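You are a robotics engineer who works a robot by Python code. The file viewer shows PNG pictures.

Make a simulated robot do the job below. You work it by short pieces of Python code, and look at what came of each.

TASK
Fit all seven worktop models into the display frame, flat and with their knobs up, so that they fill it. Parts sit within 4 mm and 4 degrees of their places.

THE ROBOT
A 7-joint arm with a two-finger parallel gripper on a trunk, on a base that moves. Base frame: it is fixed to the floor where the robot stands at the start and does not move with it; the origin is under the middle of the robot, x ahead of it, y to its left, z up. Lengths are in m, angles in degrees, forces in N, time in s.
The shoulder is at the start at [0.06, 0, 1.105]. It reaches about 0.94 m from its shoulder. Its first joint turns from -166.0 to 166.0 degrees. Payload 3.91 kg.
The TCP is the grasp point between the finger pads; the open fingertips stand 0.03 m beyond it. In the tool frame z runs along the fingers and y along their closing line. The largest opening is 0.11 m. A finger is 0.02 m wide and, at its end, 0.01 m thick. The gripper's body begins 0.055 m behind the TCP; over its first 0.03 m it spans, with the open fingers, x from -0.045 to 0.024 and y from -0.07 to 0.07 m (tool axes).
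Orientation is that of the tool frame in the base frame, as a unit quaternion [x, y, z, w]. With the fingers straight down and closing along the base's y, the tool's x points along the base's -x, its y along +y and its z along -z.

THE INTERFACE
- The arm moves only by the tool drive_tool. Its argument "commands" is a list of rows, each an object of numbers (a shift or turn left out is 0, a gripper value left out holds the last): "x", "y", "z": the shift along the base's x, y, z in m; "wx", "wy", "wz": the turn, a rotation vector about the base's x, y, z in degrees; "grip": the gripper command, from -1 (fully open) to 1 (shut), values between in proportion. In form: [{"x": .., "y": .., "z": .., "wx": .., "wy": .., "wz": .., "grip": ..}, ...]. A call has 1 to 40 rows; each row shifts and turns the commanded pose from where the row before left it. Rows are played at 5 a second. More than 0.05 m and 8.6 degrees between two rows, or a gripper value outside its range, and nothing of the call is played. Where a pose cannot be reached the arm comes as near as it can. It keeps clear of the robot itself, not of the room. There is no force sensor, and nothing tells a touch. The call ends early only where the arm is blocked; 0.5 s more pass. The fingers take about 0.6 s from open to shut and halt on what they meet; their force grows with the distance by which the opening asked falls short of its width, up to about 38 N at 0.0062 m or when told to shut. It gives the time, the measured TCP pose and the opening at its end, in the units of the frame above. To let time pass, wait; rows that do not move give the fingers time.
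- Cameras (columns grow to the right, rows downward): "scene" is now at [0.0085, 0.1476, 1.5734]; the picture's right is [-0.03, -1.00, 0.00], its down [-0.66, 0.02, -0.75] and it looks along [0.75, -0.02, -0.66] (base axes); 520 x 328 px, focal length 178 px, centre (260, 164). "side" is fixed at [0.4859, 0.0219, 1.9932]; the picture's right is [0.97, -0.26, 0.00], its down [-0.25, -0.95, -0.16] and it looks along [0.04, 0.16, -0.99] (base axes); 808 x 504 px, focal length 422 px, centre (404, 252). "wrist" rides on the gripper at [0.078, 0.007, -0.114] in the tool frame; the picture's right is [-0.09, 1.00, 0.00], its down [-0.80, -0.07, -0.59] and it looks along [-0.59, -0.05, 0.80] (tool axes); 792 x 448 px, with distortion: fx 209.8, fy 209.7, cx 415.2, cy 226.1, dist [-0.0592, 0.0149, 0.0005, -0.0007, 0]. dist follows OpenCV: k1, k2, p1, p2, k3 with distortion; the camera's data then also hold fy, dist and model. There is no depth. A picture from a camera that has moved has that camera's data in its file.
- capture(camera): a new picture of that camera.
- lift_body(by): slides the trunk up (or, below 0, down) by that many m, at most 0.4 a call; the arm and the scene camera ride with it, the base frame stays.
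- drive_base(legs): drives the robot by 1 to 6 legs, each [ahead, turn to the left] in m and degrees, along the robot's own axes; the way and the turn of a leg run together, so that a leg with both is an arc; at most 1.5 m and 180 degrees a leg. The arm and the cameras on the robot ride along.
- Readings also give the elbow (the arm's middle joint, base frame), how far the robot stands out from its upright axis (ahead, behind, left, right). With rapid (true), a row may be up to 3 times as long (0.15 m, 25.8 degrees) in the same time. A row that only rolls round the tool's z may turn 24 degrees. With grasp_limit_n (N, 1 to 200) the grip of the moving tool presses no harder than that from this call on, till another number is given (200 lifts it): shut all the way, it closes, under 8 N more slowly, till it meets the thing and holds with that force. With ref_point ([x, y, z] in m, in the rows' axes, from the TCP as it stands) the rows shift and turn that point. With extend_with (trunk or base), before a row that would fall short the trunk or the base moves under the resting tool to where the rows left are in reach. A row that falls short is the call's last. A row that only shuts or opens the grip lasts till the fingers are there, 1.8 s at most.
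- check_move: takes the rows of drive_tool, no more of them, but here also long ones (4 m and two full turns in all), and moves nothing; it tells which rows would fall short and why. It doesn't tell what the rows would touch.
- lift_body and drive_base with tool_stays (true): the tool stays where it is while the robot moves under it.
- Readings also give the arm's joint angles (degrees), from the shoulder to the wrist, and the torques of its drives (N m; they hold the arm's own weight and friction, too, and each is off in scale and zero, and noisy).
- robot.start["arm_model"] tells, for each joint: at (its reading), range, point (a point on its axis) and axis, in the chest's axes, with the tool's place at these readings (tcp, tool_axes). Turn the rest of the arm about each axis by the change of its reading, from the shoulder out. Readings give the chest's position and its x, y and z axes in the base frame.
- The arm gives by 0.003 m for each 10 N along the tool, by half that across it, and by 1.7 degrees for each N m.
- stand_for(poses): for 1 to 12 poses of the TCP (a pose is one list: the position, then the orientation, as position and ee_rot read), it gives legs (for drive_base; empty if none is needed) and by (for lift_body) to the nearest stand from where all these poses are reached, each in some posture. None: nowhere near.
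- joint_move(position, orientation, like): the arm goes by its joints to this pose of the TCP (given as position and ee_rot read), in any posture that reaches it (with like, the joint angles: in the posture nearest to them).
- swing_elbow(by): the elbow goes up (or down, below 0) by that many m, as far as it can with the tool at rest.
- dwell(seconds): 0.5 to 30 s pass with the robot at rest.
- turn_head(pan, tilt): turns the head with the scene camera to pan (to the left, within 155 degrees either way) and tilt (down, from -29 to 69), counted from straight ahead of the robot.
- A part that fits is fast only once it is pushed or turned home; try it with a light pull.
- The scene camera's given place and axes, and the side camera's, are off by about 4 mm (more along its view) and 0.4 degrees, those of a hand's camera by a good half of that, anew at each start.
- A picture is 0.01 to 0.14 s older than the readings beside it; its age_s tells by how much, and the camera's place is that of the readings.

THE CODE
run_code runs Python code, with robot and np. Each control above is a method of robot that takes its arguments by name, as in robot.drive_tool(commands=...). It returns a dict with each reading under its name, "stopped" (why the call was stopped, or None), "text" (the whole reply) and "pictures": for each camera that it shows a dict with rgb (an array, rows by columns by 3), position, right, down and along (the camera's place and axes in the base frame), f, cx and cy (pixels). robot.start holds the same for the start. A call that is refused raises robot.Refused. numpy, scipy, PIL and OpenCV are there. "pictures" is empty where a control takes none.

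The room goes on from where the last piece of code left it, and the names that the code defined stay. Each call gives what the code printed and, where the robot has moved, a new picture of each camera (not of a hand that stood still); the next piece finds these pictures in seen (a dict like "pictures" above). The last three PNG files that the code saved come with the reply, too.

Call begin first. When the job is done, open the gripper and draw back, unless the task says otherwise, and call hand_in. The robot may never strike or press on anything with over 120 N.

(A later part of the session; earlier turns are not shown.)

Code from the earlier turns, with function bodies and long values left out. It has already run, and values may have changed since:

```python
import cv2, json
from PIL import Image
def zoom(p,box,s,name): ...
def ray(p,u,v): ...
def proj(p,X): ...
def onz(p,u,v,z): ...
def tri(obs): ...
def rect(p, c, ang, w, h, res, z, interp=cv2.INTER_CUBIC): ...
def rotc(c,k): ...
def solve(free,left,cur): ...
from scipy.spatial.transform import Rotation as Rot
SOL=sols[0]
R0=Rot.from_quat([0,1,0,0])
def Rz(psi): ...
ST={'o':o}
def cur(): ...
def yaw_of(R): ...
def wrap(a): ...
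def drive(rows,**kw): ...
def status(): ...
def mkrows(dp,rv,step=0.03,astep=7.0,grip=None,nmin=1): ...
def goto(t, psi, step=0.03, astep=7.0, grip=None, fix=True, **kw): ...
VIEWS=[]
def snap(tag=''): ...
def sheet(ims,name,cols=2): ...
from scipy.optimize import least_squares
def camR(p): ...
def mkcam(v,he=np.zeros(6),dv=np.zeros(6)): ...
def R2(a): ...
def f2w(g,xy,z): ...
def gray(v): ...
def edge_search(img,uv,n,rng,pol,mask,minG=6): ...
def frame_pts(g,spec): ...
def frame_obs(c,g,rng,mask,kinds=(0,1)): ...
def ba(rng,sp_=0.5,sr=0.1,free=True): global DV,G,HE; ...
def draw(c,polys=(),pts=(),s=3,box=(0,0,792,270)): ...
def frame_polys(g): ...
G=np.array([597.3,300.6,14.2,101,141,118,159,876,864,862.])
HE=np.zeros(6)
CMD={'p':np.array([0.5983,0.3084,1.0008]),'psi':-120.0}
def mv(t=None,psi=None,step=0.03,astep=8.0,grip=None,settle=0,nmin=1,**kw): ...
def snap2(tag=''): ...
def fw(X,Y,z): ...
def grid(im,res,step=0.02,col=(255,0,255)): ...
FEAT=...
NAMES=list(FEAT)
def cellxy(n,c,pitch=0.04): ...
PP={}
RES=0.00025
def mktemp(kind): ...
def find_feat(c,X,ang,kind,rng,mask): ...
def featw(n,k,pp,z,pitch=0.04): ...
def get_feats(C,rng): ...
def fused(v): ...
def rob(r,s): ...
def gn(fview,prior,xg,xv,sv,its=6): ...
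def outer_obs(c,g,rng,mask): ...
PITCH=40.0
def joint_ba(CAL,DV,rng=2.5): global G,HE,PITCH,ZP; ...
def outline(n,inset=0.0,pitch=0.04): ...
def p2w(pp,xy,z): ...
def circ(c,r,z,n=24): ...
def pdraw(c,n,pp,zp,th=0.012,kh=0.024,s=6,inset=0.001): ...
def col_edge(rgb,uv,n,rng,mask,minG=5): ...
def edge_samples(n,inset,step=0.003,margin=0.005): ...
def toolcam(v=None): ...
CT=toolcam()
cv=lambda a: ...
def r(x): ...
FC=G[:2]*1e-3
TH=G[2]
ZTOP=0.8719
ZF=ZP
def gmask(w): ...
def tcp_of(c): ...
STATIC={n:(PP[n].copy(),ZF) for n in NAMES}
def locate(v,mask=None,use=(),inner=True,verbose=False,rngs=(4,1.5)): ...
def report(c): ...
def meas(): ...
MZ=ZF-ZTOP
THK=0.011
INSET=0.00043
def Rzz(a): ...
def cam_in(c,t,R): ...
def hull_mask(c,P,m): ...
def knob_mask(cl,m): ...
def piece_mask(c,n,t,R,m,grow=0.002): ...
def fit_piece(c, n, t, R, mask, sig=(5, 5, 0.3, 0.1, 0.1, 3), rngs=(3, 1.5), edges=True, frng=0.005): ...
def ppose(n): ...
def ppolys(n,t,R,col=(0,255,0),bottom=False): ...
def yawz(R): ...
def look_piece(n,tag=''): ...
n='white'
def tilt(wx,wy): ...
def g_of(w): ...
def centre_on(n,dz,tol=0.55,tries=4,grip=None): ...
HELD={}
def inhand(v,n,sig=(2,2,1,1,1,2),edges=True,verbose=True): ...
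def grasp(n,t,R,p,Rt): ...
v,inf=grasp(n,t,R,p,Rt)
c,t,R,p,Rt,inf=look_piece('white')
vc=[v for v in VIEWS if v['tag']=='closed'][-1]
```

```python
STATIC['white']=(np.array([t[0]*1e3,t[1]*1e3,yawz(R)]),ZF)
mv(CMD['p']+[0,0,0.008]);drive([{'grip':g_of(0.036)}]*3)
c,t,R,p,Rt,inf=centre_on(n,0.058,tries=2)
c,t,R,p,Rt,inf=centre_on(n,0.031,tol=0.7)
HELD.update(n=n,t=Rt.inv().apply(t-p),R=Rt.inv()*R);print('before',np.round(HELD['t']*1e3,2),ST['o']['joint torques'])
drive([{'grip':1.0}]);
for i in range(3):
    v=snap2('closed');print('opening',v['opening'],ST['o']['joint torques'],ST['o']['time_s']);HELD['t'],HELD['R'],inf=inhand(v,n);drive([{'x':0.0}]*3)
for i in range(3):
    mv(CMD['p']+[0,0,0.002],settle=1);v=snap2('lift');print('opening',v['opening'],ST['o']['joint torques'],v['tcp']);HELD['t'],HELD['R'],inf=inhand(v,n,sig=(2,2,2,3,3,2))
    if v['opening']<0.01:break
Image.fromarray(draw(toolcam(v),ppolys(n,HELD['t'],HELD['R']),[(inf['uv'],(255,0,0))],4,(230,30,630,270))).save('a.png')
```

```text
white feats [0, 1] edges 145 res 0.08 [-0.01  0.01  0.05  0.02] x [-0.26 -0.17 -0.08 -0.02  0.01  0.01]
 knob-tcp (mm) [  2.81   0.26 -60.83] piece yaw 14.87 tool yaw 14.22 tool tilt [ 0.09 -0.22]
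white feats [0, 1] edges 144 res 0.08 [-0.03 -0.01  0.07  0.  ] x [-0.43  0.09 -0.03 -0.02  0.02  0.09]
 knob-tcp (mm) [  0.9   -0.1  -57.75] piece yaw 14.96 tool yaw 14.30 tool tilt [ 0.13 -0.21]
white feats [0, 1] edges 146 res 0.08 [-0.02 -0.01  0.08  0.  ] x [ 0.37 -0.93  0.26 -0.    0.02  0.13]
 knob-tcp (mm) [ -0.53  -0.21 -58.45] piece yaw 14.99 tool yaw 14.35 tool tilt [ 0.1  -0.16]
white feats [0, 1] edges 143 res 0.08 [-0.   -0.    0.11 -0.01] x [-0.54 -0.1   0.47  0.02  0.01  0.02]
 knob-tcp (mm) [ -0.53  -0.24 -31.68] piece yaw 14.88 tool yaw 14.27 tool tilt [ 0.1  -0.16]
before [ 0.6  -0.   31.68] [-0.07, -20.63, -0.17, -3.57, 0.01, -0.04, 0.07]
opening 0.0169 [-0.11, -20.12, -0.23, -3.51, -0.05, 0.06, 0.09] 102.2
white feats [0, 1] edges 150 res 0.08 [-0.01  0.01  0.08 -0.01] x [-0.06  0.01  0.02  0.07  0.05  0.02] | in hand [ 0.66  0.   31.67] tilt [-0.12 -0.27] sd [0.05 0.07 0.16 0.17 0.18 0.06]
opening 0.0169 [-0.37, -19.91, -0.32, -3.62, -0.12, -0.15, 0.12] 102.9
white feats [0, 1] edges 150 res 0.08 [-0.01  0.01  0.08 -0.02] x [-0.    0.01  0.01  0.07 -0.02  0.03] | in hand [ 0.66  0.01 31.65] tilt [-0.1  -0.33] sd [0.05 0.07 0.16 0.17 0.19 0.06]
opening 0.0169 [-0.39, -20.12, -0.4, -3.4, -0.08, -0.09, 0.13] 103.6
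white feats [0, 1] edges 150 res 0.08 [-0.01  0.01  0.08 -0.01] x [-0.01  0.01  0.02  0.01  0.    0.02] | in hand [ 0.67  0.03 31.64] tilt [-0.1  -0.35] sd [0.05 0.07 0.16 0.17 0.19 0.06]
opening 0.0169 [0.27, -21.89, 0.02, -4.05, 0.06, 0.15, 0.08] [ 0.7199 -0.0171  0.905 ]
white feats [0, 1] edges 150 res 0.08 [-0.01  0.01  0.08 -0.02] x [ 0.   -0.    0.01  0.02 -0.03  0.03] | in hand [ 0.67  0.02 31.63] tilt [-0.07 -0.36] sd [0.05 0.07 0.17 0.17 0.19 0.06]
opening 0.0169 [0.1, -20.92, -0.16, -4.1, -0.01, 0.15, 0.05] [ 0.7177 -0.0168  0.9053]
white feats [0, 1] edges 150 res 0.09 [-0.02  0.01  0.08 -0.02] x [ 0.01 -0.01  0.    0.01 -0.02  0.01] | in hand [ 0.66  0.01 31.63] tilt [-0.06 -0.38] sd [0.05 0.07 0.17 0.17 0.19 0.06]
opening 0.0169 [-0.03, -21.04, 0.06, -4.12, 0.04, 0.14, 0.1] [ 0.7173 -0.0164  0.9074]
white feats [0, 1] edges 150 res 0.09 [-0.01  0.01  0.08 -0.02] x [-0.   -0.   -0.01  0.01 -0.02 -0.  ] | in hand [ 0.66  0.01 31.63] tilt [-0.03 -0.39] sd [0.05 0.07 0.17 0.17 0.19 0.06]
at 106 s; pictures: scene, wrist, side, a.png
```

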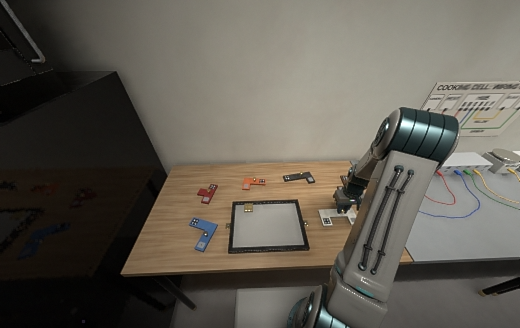

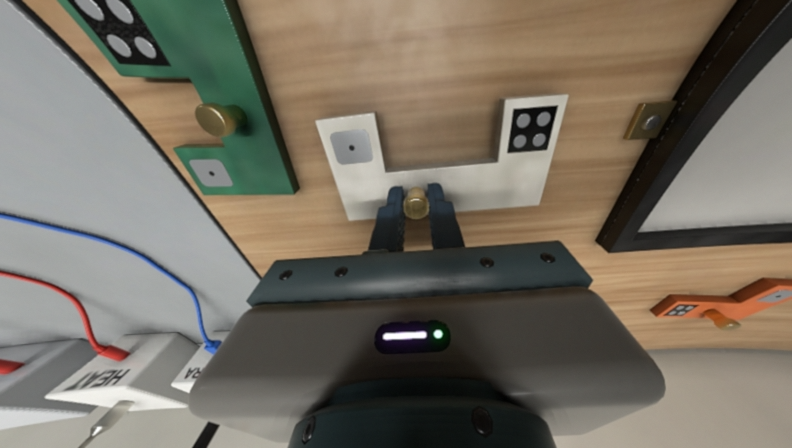

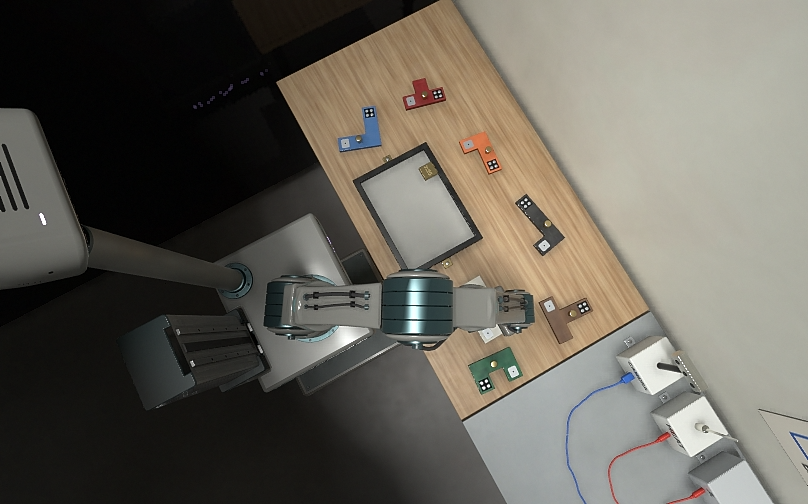

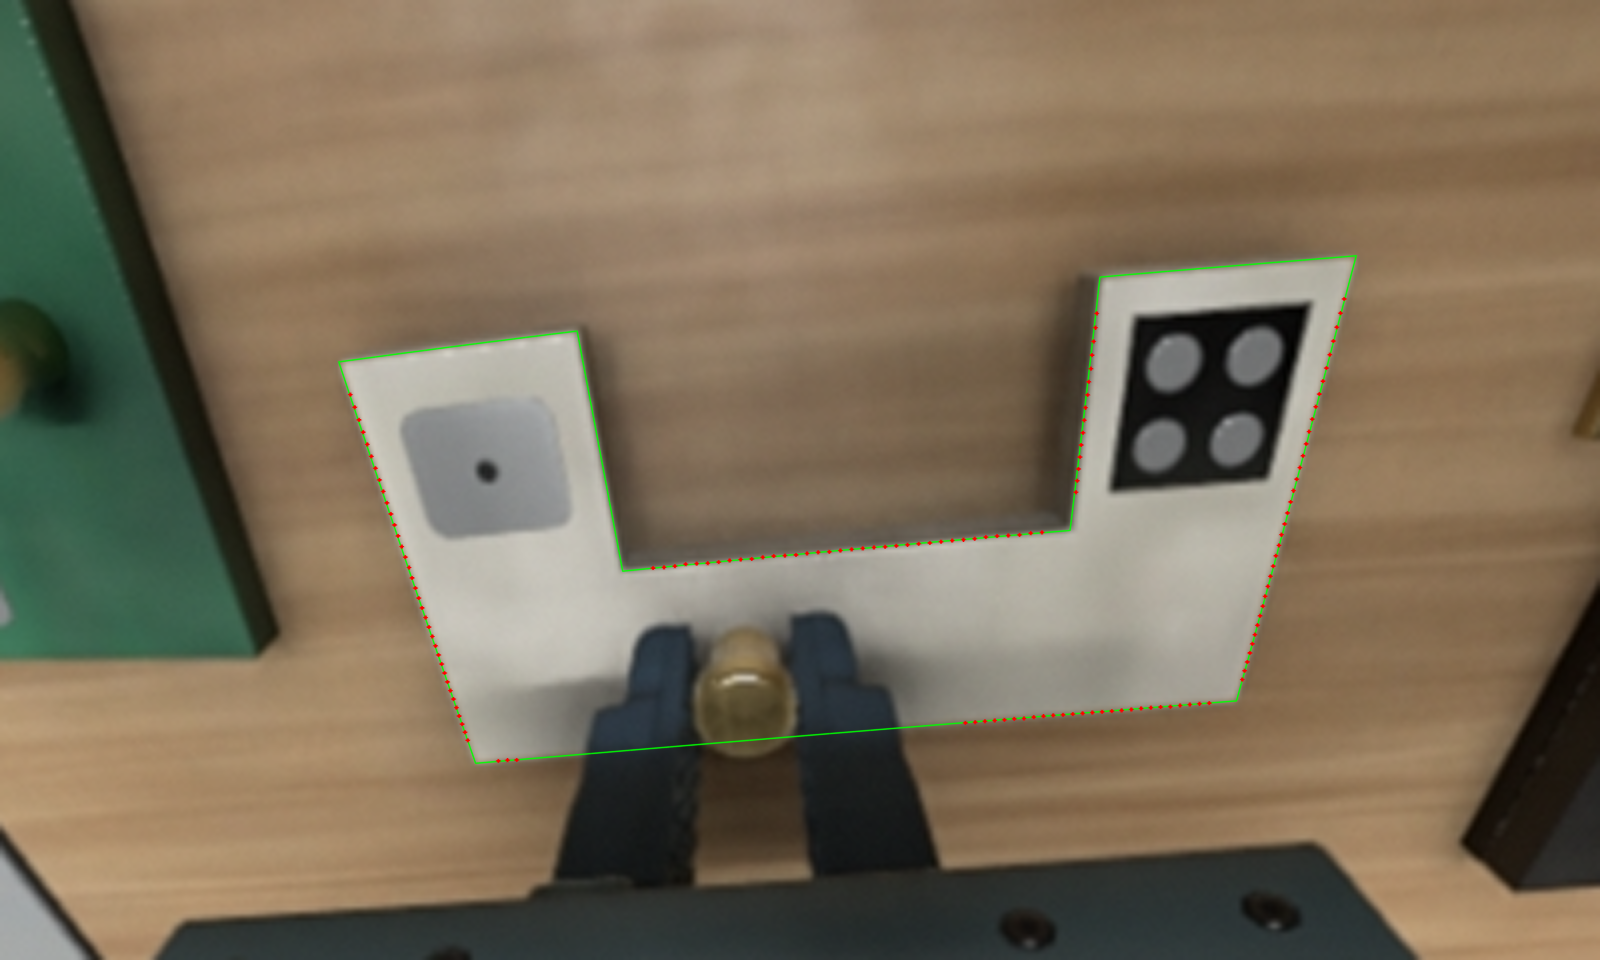

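```python
def check_held(verbose=True):
    v=snap2('held')
    if v['opening']<0.012: raise RuntimeError('lost the piece, opening %s'%v['opening'])
    HELD['t'],HELD['R'],inf=inhand(v,HELD['n'],sig=(2,2,1,1,1,2),verbose=verbose);return v,inf
for dz in (0.004,0.005,0.01,0.02):
    mv(CMD['p']+[0,0,dz],step=0.004,settle=1);v,inf=check_held();print(v['opening'],v['tcp'],ST['o']['joint torques'])
robot.dwell(seconds=2);v,inf=check_held()
```

```text
white feats [0, 1] edges 150 res 0.09 [-0.01  0.01  0.08 -0.02] x [ 0.01  0.   -0.03 -0.01  0.03  0.01] | in hand [ 0.65  0.01 31.66] tilt [-0.06 -0.38] sd [0.05 0.07 0.16 0.17 0.19 0.06]
0.0169 [ 0.7185 -0.0164  0.9132] [-0.16, -20.76, -0.14, -4.47, 0.04, -0.02, 0.08]
white feats [0, 1] edges 150 res 0.08 [-0.01  0.    0.08 -0.02] x [ 0.    0.01 -0.04 -0.    0.04 -0.  ] | in hand [ 0.65  0.02 31.71] tilt [-0.1  -0.37] sd [0.05 0.07 0.16 0.17 0.18 0.06]
0.0169 [ 0.7195 -0.0161  0.918 ] [0.0, -21.02, -0.07, -4.33, 0.03, 0.16, 0.06]
white feats [0, 1] edges 150 res 0.08 [-0.01  0.    0.08 -0.02] x [ 0.   -0.01  0.02  0.01 -0.07  0.  ] | in hand [ 0.65  0.01 31.69] tilt [-0.03 -0.38] sd [0.05 0.07 0.16 0.17 0.18 0.06]
0.0169 [ 0.7187 -0.0167  0.9274] [0.01, -20.58, -0.04, -4.31, 0.0, 0.18, 0.06]
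white feats [0, 1] edges 150 res 0.09 [-0.01  0.    0.08 -0.03] x [ 0.02 -0.02 -0.04  0.02 -0.01  0.01] | in hand [ 0.63 -0.01 31.73] tilt [-0.02 -0.4 ] sd [0.05 0.07 0.17 0.17 0.19 0.06]
0.0169 [ 0.718  -0.0176  0.949 ] [-0.04, -19.94, 0.12, -4.16, 0.0, 0.08, 0.11]
white feats [0, 1] edges 150 res 0.09 [-0.01  0.    0.08 -0.03] x [ 0.02 -0.    0.   -0.02 -0.07  0.  ] | in hand [ 0.61 -0.01 31.73] tilt [ 0.05 -0.39] sd [0.05 0.07 0.16 0.17 0.19 0.06]
at 112 s; pictures: scene, wrist, side
```

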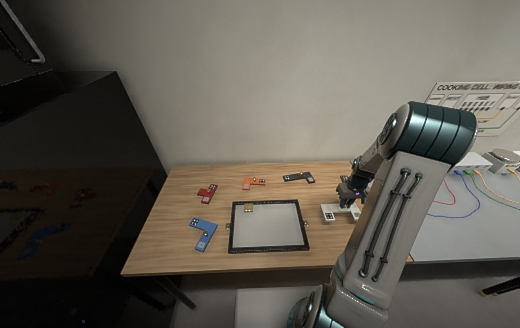

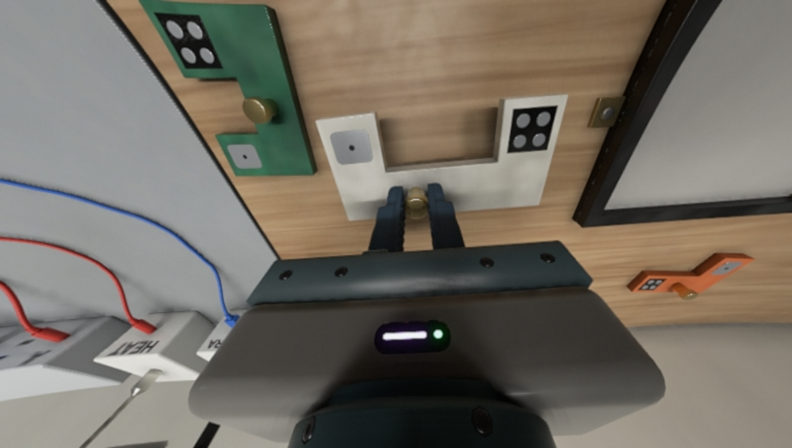

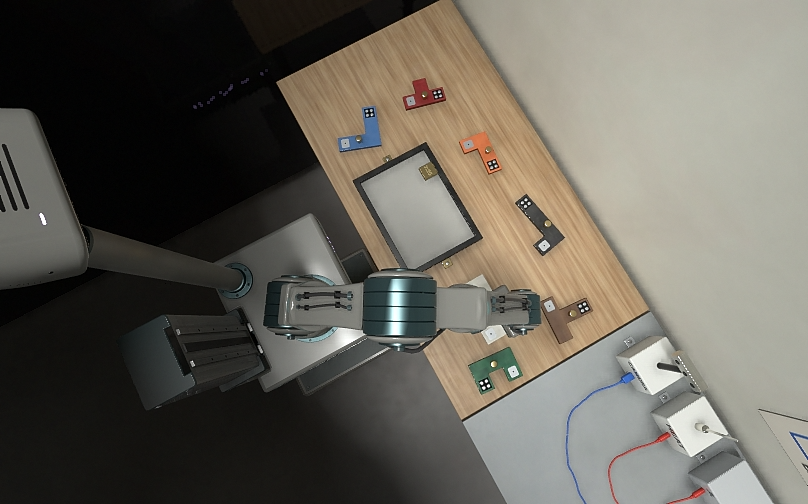

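```python
STATIC.pop('white',None)
PLACED={}
ZFLOOR=0.870;ZRIM=0.8798;ZIN=ZFLOOR+THK
def cellF(rc): return np.array([2-rc[0],3-rc[1]])*PITCH
def nominal(n):
    k,off,pl=SOL[n];r=rotc(FEAT[n][2],k);return cellF((r[0]+off[0],r[1]+off[1])),90*k
OWN={c:n for n in NAMES for c in SOL[n][2]}
def offs(n,t,R):
    xy,a=nominal(n);l=R2(TH).T@(t[:2]-FC)*1e3
    return np.array([*(l-xy),wrap(yawz(R)-TH-a)])
def disp(n,o,P):
    r=P-nominal(n)[0];return o[:2]+np.radians(o[2])*np.array([-r[1],r[0]])
def gaps(n,o,placed=None):
    placed=PLACED if placed is None else placed;out={}
    for c in SOL[n][2]:
        for d,nm in (((-1,0),'+X'),((1,0),'-X'),((0,-1),'+Y'),((0,1),'-Y')):
            e=(c[0]+d[0],c[1]+d[1]);N=-np.array(d,float);T=np.array([-N[1],N[0]])
            w=OWN.get(e,'block' if e==(0,1) else 'wall')
            if w==n or (w in NAMES and w not in placed):continue
            for s_ in (-1,1):
                P=cellF(c)+(N+s_*T)*PITCH/2
                g=(1.1 if w=='wall' else 1.0)-disp(n,o,P)@N+(disp(w,placed[w],P)@N if w in placed else 0)
                out[w+nm]=min(out.get(w+nm,9),round(float(g),2))
    return out
def static_mask(c,m):
    for nm in STATIC:
        t,R=ppose(nm)
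        if np.linalg.norm(t[:2]-FC)<0.2: knob_mask(cam_in(c,t,R),m)
def see_held(verbose=True,sig=(1,1,0.5,0.5,0.5,1),edges=True):
    n=HELD['n'];v=snap2('place')
    if v['opening']<0.012: raise RuntimeError('lost the piece')
    HELD['t'],HELD['R'],inf=inhand(v,n,sig=sig,edges=edges,verbose=False)
    m=gmask(v['opening']);piece_mask(CT,n,HELD['t'],HELD['R'],m,0.003);static_mask(mkcam(fused(v),HE),m)
    c=locate(v,m,use=list(PLACED));p,Rt=tcp_of(c);t=p+Rt.apply(HELD['t']);R=Rt*HELD['R'];o=offs(n,t,R)
    O=outline(n,INSET,PITCH*1e-3);zb=(R.apply(np.c_[O,np.full(len(O),-THK)])+t)[:,2]
    if verbose:
        print('off',np.round(o,2),'bottom-floor %.1f..%.1f'%((zb.min()-ZFLOOR)*1e3,(zb.max()-ZFLOOR)*1e3),gaps(n,o))
        print('    ',c['info'],'| hand',np.round(HELD['t']*1e3,2),np.round(np.degrees(HELD['R'].apply([0,0,1])[:2]),2),inf['info'].split(' res')[0],np.round(inf['x'],2),'tcp-cmd',np.round((p-CMD['p'])*1e3,1))
    c.update(t=t,Rp=R,o=o,zb=(zb-ZFLOOR)*1e3,inf=inf);return c
def show(c,name='a.png',box=(150,0,690,270),s=3):
    polys=frame_polys(G)
    if 't' in c: polys+=ppolys(HELD['n'],c['t'],c['Rp'],(255,0,255))
    for nm in PLACED: polys+=ppolys(nm,*ppose(nm))
    Image.fromarray(draw(c,polys,[(c['edges'],(255,0,0))],s,box)).save(name)
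def target_cmd(n,o,h):
    # tool pose that puts the held piece at offset o, its underside h over the floor
    xy,a=nominal(n);w=FC+R2(TH)@(xy+o[:2])*1e-3
    rel=yawz(R0*HELD['R']);psi=TH+a+o[2]-rel
    return np.array([w[0],w[1],ZIN+h])-Rz(psi).apply(HELD['t']),psi
mv(CMD['p']+[0,0,0.008],step=0.004)
tp,psi=target_cmd(n,np.array([2,-2,0]),0.04);psi=194+wrap(psi-194);print(tp,psi)
mid=fw(0.0,0.0,CMD['p'][2])
mv(mid,CMD['psi']+60,step=0.015,astep=5);mv(mid,psi,astep=5,settle=1);v,inf=check_held()
mv(tp,psi,step=0.012,settle=2);status()
c=see_held();show(c)
```

```text
[0.50165968 0.35761165 0.95272842] 193.60031039709398
white feats [0] edges 143 res 0.21 [0.09 0.05] x [ 0.62  0.34  0.01 -0.41 -0.46  0.16] | in hand [-0.    0.34 31.72] tilt [0.51 0.01] sd [0.13 0.18 0.22 0.26 0.31 0.12]
t 125.5 p [0.5017 0.3584 0.9535] yaw -166.22 tilt [-0.45 -0.05] open 0.0169 q [11.0, 25.6, 50.9, 136.3, -37.5, 33.0, -110.1] chestz 1.104
off [ 0.81 -1.42  0.44] bottom-floor 39.8..41.8 {'wall-X': 1.45, 'wall+Y': 2.05}
     sides [0, 6, 22, 22] feats 0 res 0.05 -1.00 dv [-0.24  0.08  0.36 -0.01  0.02 -0.01] | hand [-0.23  0.35 31.97] [ 0.93 -0.14] white feats [0] edges 124 [ 0.22  0.01 -0.26  0.14 -0.42  0.14] tcp-cmd [-0.4  0.9  1.4]
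at 125 s; pictures: scene, wrist, side, a.png
```

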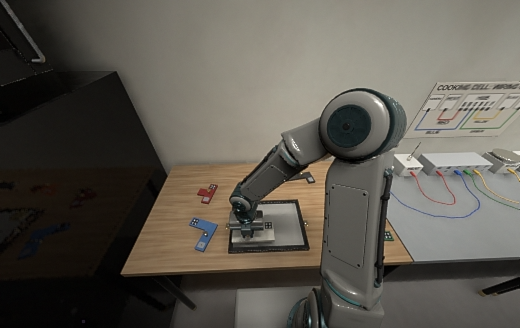

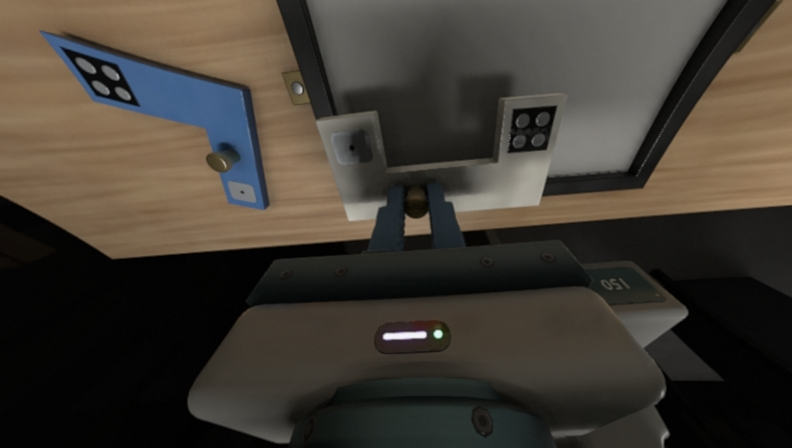

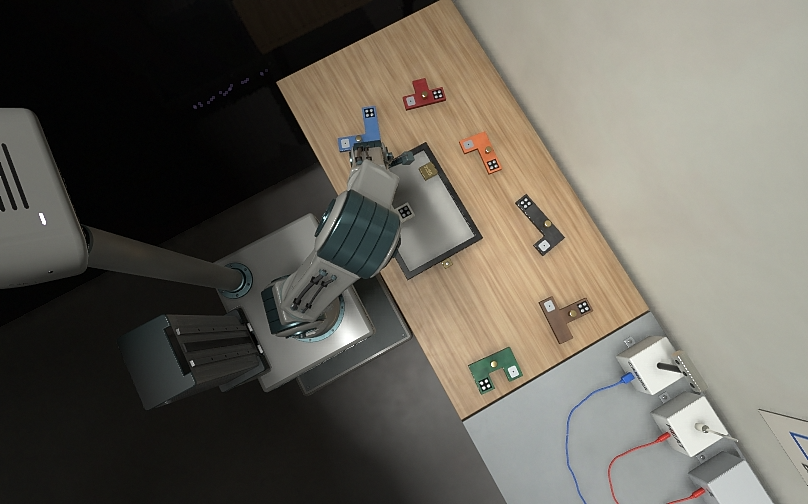

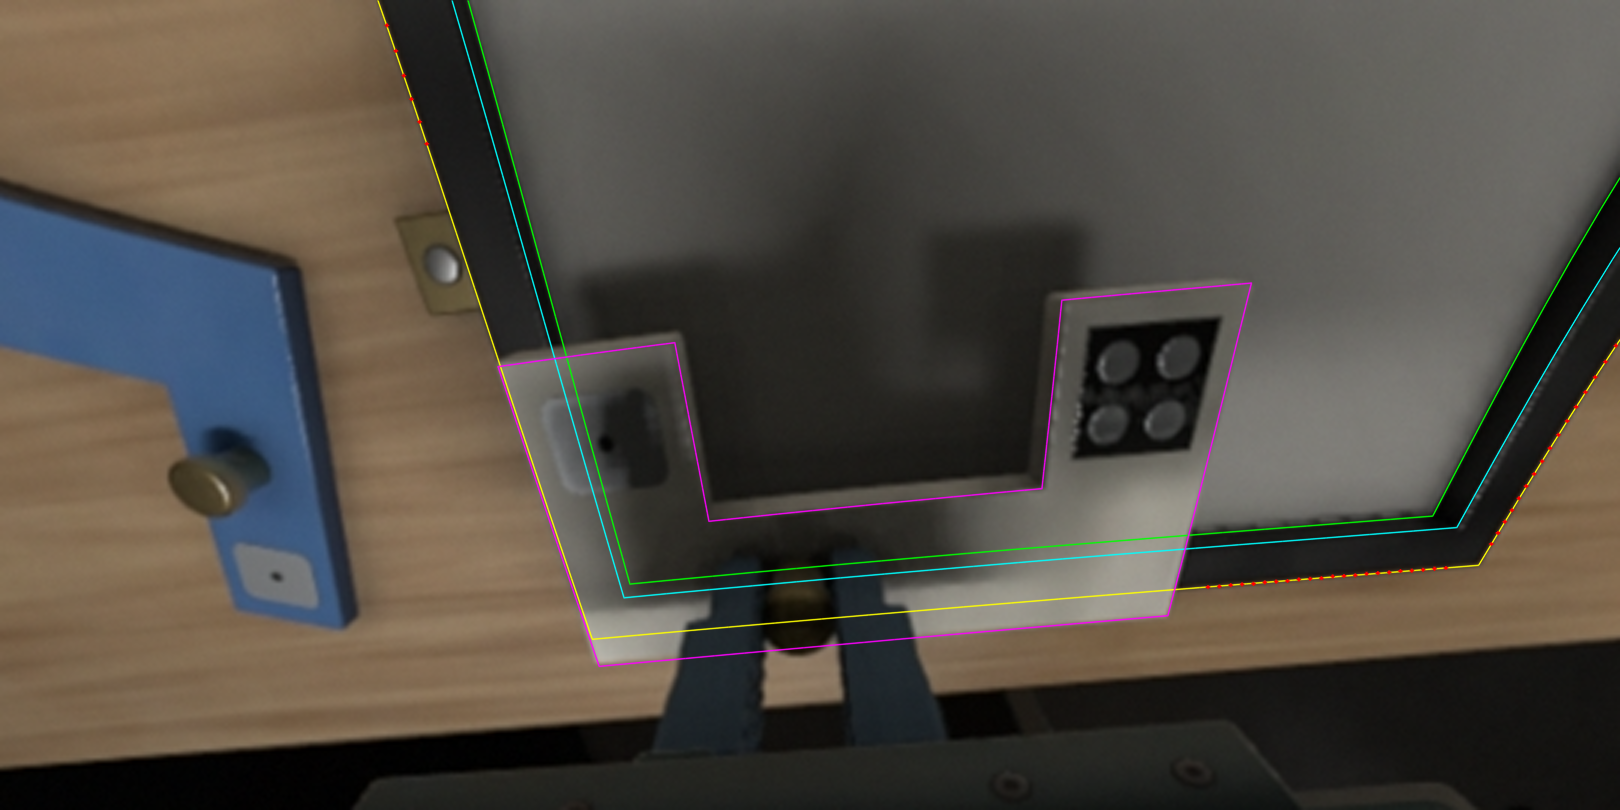

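```python
def mktemp_small():
    h=int(0.0036/RES);x,y=np.meshgrid(np.arange(-h,h+1)*RES,np.arange(-h,h+1)*RES)
    return cv2.GaussianBlur((1-np.clip((0.0019-np.hypot(x,y))/RES,0,1)).astype(np.float32),(0,0),2.5)
TEMP=[mktemp(0),mktemp_small()]
def find_feat(c,X,ang,kind,rng,mask):
    d=X-c['position']
    if d@c['along']<0.3*np.linalg.norm(d) or -d[2]<0.5*np.linalg.norm(d):return None
    hs=(0.0115 if kind==0 else 0.0036)
    cs=proj(c,X+np.array([[*(R2(ang)@[a,b]),0] for a in (-hs,0,hs) for b in (-hs,0,hs)]))
    if cs.min()<1 or cs[:,0].max()>790 or cs[:,1].max()>446 or mask[cs[:,1].astype(int),cs[:,0].astype(int)].any():return None
    w=2*round((hs+rng)/RES)*RES
    im=rect(c,X,ang,w,w,RES,X[2]).astype(np.float32).mean(2)
    if kind==1: im=np.log(im+25)
    m=cv2.matchTemplate(im,TEMP[kind],cv2.TM_CCOEFF_NORMED);j,i=np.unravel_index(m.argmax(),m.shape)
    if m[j,i]<(0.7 if kind==0 else 0.6) or min(i,j)==0 or i==m.shape[1]-1 or j==m.shape[0]-1:return None
    pk=lambda a,b,c_:0.5*(a-c_)/(a-2*b+c_)
    h=TEMP[kind].shape[0]//2
    x=i+pk(*m[j,i-1:i+2])+h-im.shape[1]/2;y=j+pk(*m[j-1:j+2,i])+h-im.shape[0]/2
    Y=X.copy();Y[:2]+=R2(ang)@np.array([-y,-x])*RES
    return proj(c,Y),m[j,i]
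def held_feats(v,rng=0.004):
    n=HELD['n'];cl=cam_in(toolcam(v),HELD['t0'],HELD['R0']);m=gmask(v['opening']);out={}
    for k in (0,1):
        Y=np.array([*cellxy(n,FEAT[n][k],PITCH*1e-3),MZ]);r=find_feat(cl,Y,0,k,rng,m)
        if r is not None: out[k]=(onz(cl,*r[0],MZ)[:2],r[1],Y[:2])
    return out
def set_ref(v,n):
    # piece still flat on the table
    c=mkcam(fused(v),HE);p,Rt=tcp_of(c);t0=p+Rt.apply(HELD['t']);t0[2]=ZTOP;R_=Rzz(yawz(Rt*HELD['R']))
    t,R,inf=fit_piece(c,n,t0,R_,gmask(v['opening']),sig=(3,3,1.0,0.08,0.08,3))
    HELD['t0']=HELD['t']=Rt.inv().apply(t-p);HELD['R0']=HELD['R']=Rt.inv()*R;HELD['ref']=held_feats(v)
    print('ref',inf['info'],np.round(HELD['t0']*1e3,2),np.round(np.degrees(HELD['R0'].apply([0,0,1])[:2]),2),list(HELD['ref']))
def track(v):
    f=held_feats(v);ks=[k for k in f if k in HELD['ref']];d={k:(f[k][0]-HELD['ref'][k][0])*1e3 for k in ks}
    x=np.zeros(3)
    if ks and max(np.abs(d[k]).max() for k in ks)>0.2:
        A=np.vstack([[[1,0,-f[k][2][1]*17.45],[0,1,f[k][2][0]*17.45]] for k in ks]);b=np.concatenate([d[k] for k in ks])
        x=np.linalg.solve(A.T@A/0.1**2+np.diag(1/np.array([0.4,0.4,1.0])**2),A.T@b/0.1**2)
    HELD['t']=HELD['t0']+HELD['R0'].apply([x[0]*1e-3,x[1]*1e-3,0]);HELD['R']=HELD['R0']*Rzz(x[2])
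    return 'marks moved %s q %s -> %s'%({k:np.round(d[k],2).tolist() for k in ks},[round(float(f[k][1]),2) for k in ks],np.round(x,2))
def see_held(verbose=True):
    n=HELD['n'];v=snap2('place')
    if v['opening']<0.012: raise RuntimeError('lost the piece')
    s=track(v)
    m=gmask(v['opening']);piece_mask(CT,n,HELD['t'],HELD['R'],m,0.003);static_mask(mkcam(fused(v),HE),m)
    c=locate(v,m,use=list(PLACED));p,Rt=tcp_of(c);t=p+Rt.apply(HELD['t']);R=Rt*HELD['R'];o=offs(n,t,R)
    O=outline(n,INSET,PITCH*1e-3);zb=(R.apply(np.c_[O,np.full(len(O),-THK)])+t)[:,2]
    if verbose:
        print('off',np.round(o,2),'bottom-floor %.1f..%.1f'%((zb.min()-ZFLOOR)*1e3,(zb.max()-ZFLOOR)*1e3),gaps(n,o))
        print('    ',c['info'],'|',s,'tcp-cmd',np.round((p-CMD['p'])*1e3,1))
    c.update(t=t,Rp=R,o=o,zb=(zb-ZFLOOR)*1e3);return c
vref=[v for v in VIEWS if v['tag']=='closed'][-1]
set_ref(vref,'white')
for v in VIEWS[-10:]:print(v['tag'],track(v))
mv(CMD['p']+[0,0,-0.026],step=0.008,settle=2);c=see_held();show(c)
```

```text
ref white feats [0, 1] edges 150 res 0.08 [-0.    0.    0.1  -0.02] x [-0.92 -0.27  0.48  0.02  0.01 -0.38] [ 0.68  0.06 31.55] [-0.03 -0.25] [0, 1]
lift marks moved {0: [-0.04, -0.02], 1: [0.02, -0.01]} q [0.98, 0.99] -> [0. 0. 0.]
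lift marks moved {0: [-0.04, -0.03], 1: [0.03, -0.03]} q [0.98, 0.98] -> [0. 0. 0.]
lift marks moved {0: [-0.04, -0.03], 1: [0.02, -0.02]} q [0.98, 0.99] -> [0. 0. 0.]
held marks moved {0: [-0.04, -0.05], 1: [0.03, -0.02]} q [0.98, 0.98] -> [0. 0. 0.]
held marks moved {0: [-0.04, -0.06], 1: [0.03, -0.01]} q [0.98, 0.99] -> [0. 0. 0.]
held marks moved {0: [-0.05, -0.08], 1: [0.02, -0.01]} q [0.98, 0.99] -> [0. 0. 0.]
held marks moved {0: [-0.05, -0.1], 1: [0.03, -0.02]} q [0.98, 0.98] -> [0. 0. 0.]
held marks moved {0: [-0.06, -0.14], 1: [0.04, -0.01]} q [0.98, 0.99] -> [0. 0. 0.]
held marks moved {0: [0.09, -0.43], 1: [-0.01, 0.33]} q [0.96, 0.88] -> [ 0.02 -0.08 -0.05]
place marks moved {0: [0.03, -0.69], 1: [0.03, 0.55]} q [0.88, 0.79] -> [ 0.03 -0.07  0.  ]
off [ 1.45 -0.68  0.13] bottom-floor 14.1..15.2 {'wall-X': 2.41, 'wall+Y': 1.65}
     sides [0, 26, 27, 22] feats 0 res 0.06 -1.00 dv [-0.45  0.03 -0.04  0.    0.02 -0.  ] | marks moved {0: [0.12, -0.63], 1: [0.2, 0.62]} q [0.89, 0.79] -> [0.17 0.02 0.04] tcp-cmd [-0.6  1.3  0.5]
at 127 s; pictures: scene, wrist, side, a.png
```

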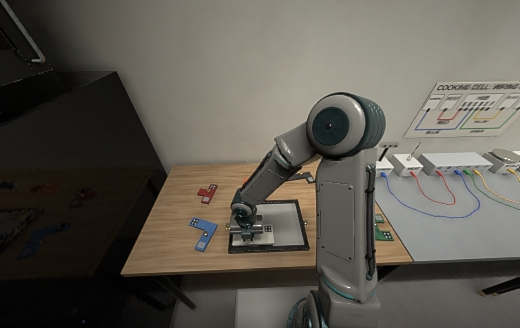

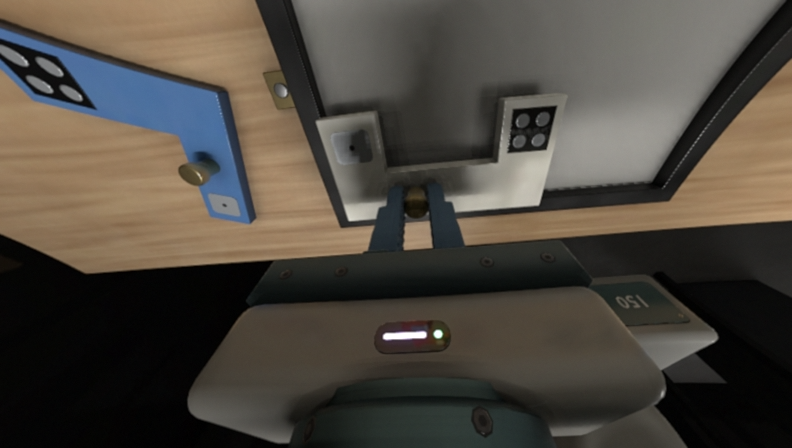

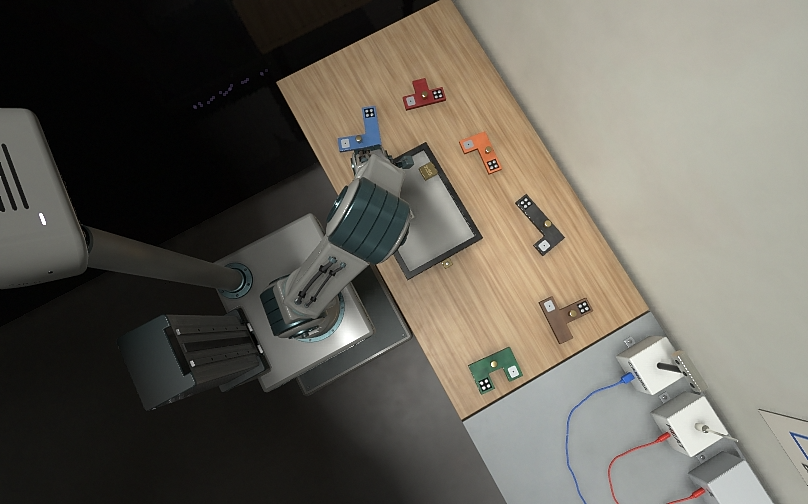

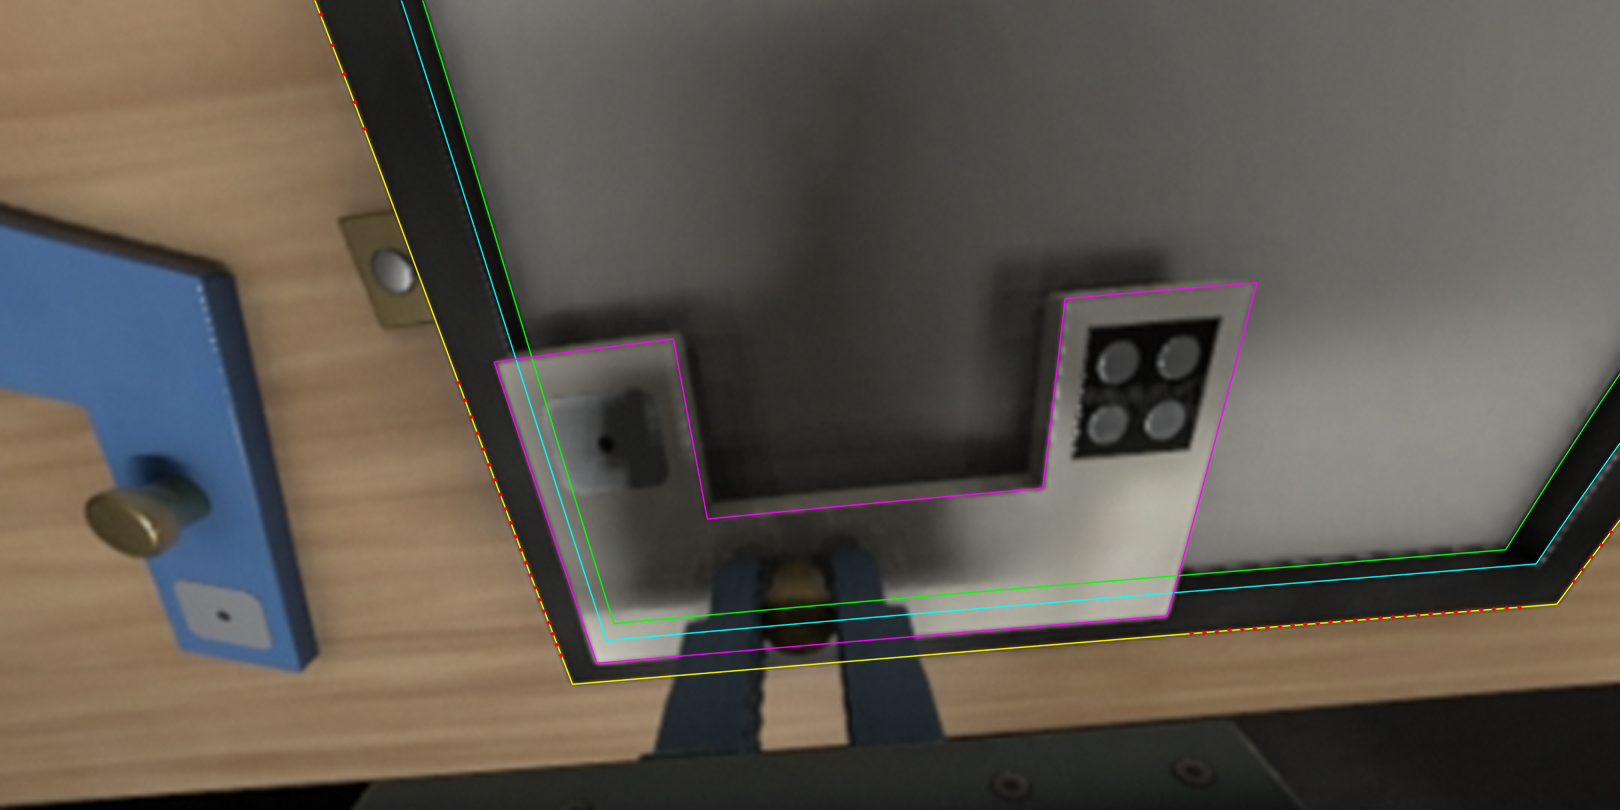

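```python
def hand_pose(x):
    # x: shift (mm) and turn (deg) about the knob's head, tool axes
    piv=HELD['t0']+HELD['R0'].apply([0,0,0.018]);dR=Rot.from_rotvec(x[3:],degrees=True)
    return piv+x[:3]*1e-3+dR.apply(HELD['t0']-piv),dR*HELD['R0']
def held_obs(v,x,rng,frng):
    n=HELD['n'];cl=cam_in(toolcam(v),*hand_pose(x));m=gmask(v['opening']);Fs={}
    knob_mask(cl,m)
    for k in (0,1):
        Y=np.array([*cellxy(n,FEAT[n][k],PITCH*1e-3),MZ]);r=find_feat(cl,Y,0,k,frng,m)
        if r is not None:Fs[k]=(Y,r[0],r[1])
    P,N,I=edge_samples(n,INSET,0.002);X=np.c_[P,np.zeros(len(P))];D=X-cl['position']
    uv=proj(cl,X);tt=proj(cl,X+0.001*np.c_[-N[:,1],N[:,0],np.zeros(len(P))])-uv;tt/=np.linalg.norm(tt,axis=1,keepdims=True);nn=np.stack([-tt[:,1],tt[:,0]],1)
    sl=(D[:,:2]*N).sum(1)/-D[:,2];d,ok,b=col_edge(v['rgb'],uv,nn,rng,m,7);ok&=(sl>0.02)&(D@cl['along']>0.3*np.linalg.norm(D,axis=1))
    return Fs,X[ok],(uv+d[:,None]*nn)[ok],nn[ok]
SIGH=np.array([0.3,0.15,0.4,0.4,2.0,1.0])
def track(v):
    x=HELD.get('x',np.zeros(6)).copy();c=toolcam(v)
    for it in range(2):
        Fs,X,uv,nn=held_obs(v,x,1.5,0.003)
        def f(x,raw=False):
            cl=cam_in(c,*hand_pose(x));r1=((proj(cl,X)-uv)*nn).sum(1) if len(X) else np.zeros(0)
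            r2=np.concatenate([proj(cl,Y)-u for Y,u,q in Fs.values()]) if Fs else np.zeros(0)
            w=np.repeat([0.1 if q>0.93 else 0.25 for Y,u,q in Fs.values()],2)
            if raw:return r1,r2
            return np.r_[rob(r1,0.15)/0.8,r2/w,x/SIGH]
        x=least_squares(f,x,method='lm').x
    r1,r2=f(x,True);HELD['x']=x;HELD['t'],HELD['R']=hand_pose(x);HELD['uv']=uv
    return 'hand x %s marks %s res %s edges %d %.2f'%(np.round(x,2),{k:round(float(a[2]),2) for k,a in Fs.items()},np.round(r2,2),len(r1),np.median(abs(r1)) if len(r1) else -1)
HELD['x']=np.zeros(6)
for v in VIEWS[-12:]:print(v['tag'],track(v))
c=see_held()
Image.fromarray(np.clip((draw(toolcam(VIEWS[-1]),ppolys(n,HELD['t'],HELD['R']),[(HELD['uv'],(255,0,0))],5,(300,80,600,240))/255.)**0.7*255,0,255).astype(np.uint8)).save('a.png')
```

```text
closed hand x [-0.02 -0.05  0.05 -0.07  0.05 -0.02] marks {0: 0.98, 1: 0.99} res [-0.02 -0.01  0.06 -0.01] edges 99 0.08
lift hand x [-0.01 -0.05  0.04 -0.08  0.02 -0.05] marks {0: 0.98, 1: 0.99} res [-0.02 -0.    0.06 -0.01] edges 99 0.07
lift hand x [-0.01 -0.06  0.03 -0.08 -0.01 -0.06] marks {0: 0.98, 1: 0.99} res [-0.02 -0.    0.07 -0.01] edges 99 0.08
lift hand x [-0.01 -0.06  0.03 -0.08 -0.03 -0.05] marks {0: 0.98, 1: 0.99} res [-0.02 -0.    0.07 -0.01] edges 99 0.08
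held hand x [-0.02 -0.06  0.06 -0.07 -0.   -0.06] marks {0: 0.98, 1: 0.99} res [-0.02 -0.01  0.06 -0.01] edges 99 0.08
held hand x [-0.03 -0.06  0.1  -0.07  0.03 -0.06] marks {0: 0.98, 1: 0.99} res [-0.02 -0.01  0.06 -0.01] edges 99 0.08
held hand x [-0.01 -0.06  0.08 -0.07 -0.05 -0.06] marks {0: 0.98, 1: 0.99} res [-0.02 -0.01  0.07 -0.01] edges 99 0.08
held hand x [-0.02 -0.07  0.09 -0.07 -0.06 -0.06] marks {0: 0.98, 1: 0.99} res [-0.02 -0.01  0.07 -0.01] edges 99 0.10
held hand x [-0.02 -0.08  0.09 -0.06 -0.13 -0.06] marks {0: 0.98, 1: 0.99} res [-0.02 -0.01  0.07 -0.01] edges 99 0.10
held hand x [-0.02 -0.01  0.33 -0.03 -0.75  0.03] marks {0: 0.96, 1: 0.88} res [ 0.04 -0.01  0.05  0.01] edges 84 0.13
place hand x [ 0.02  0.02  0.36 -0.04 -1.13 -0.04] marks {0: 0.88, 1: 0.79} res [ 0.23 -0.08 -0.13  0.04] edges 73 0.12
place hand x [-0.02  0.05  0.07  0.12 -1.27 -0.  ] marks {0: 0.89, 1: 0.79} res [ 0.11 -0.02 -0.39  0.03] edges 88 0.10
off [ 1.21 -0.68  0.09] bottom-floor 12.8..15.3 {'wall-X': 2.21, 'wall+Y': 1.68}
     sides [0, 26, 27, 22] feats 0 res 0.06 -1.00 dv [-0.45  0.02 -0.04  0.    0.02 -0.  ] | hand x [-0.    0.05  0.07  0.12 -1.29  0.  ] marks {0: 0.89, 1: 0.79} res [ 0.11 -0.02 -0.39  0.04] edges 88 0.10 tcp-cmd [-0.6  1.3  0.5]
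at 127 s; pictures: a.png
```

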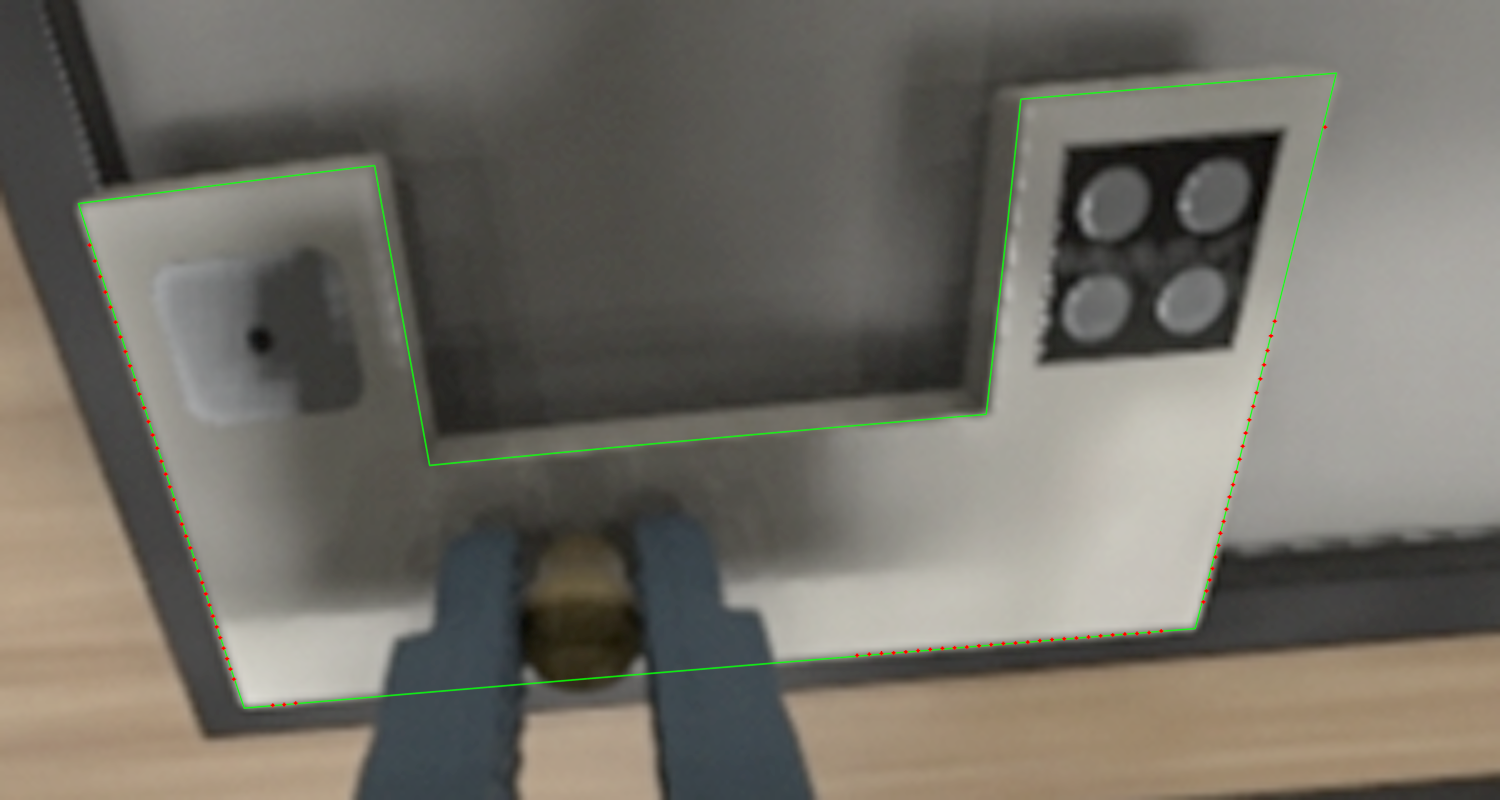

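```python
def stp(dX=0,dY=0,dz=0,dpsi=0,settle=2,step=0.002):
    d=R2(13.74)@np.array([dX,dY])*1e-3
    mv(CMD['p']+[d[0],d[1],dz*1e-3],CMD['psi']+dpsi,step=step,astep=1,settle=settle)
stp(dz=-6);c=see_held()
stp(dz=-6);c=see_held()
show(c)
```

```text
off [ 1.44 -0.5   0.11] bottom-floor 7.4..10.2 {'wall-X': 2.43, 'wall+Y': 1.49}
     sides [0, 25, 46, 21] feats 0 res 0.06 -1.00 dv [-0.87 -0.4   0.21 -0.03  0.05 -0.01] | hand x [-0.01  0.05  0.06  0.12 -1.27  0.01] marks {0: 0.89, 1: 0.79} res [ 0.13 -0.01 -0.4   0.03] edges 90 0.10 tcp-cmd [-0.4  1.6  1.2]
off [ 0.85 -1.1   0.06] bottom-floor 1.9..4.8 {'wall-X': 1.89, 'wall+Y': 2.13}
     sides [0, 25, 49, 19] feats 0 res 0.05 -1.00 dv [ 0.1  -0.59 -0.25 -0.05 -0.02  0.01] | hand x [-0.    0.05  0.16  0.08 -1.33  0.03] marks {0: 0.89, 1: 0.79} res [ 0.11 -0.02 -0.31  0.03] edges 94 0.07 tcp-cmd [-0.8  0.8  1.8]
at 129 s; pictures: scene, wrist, side, a.png
```

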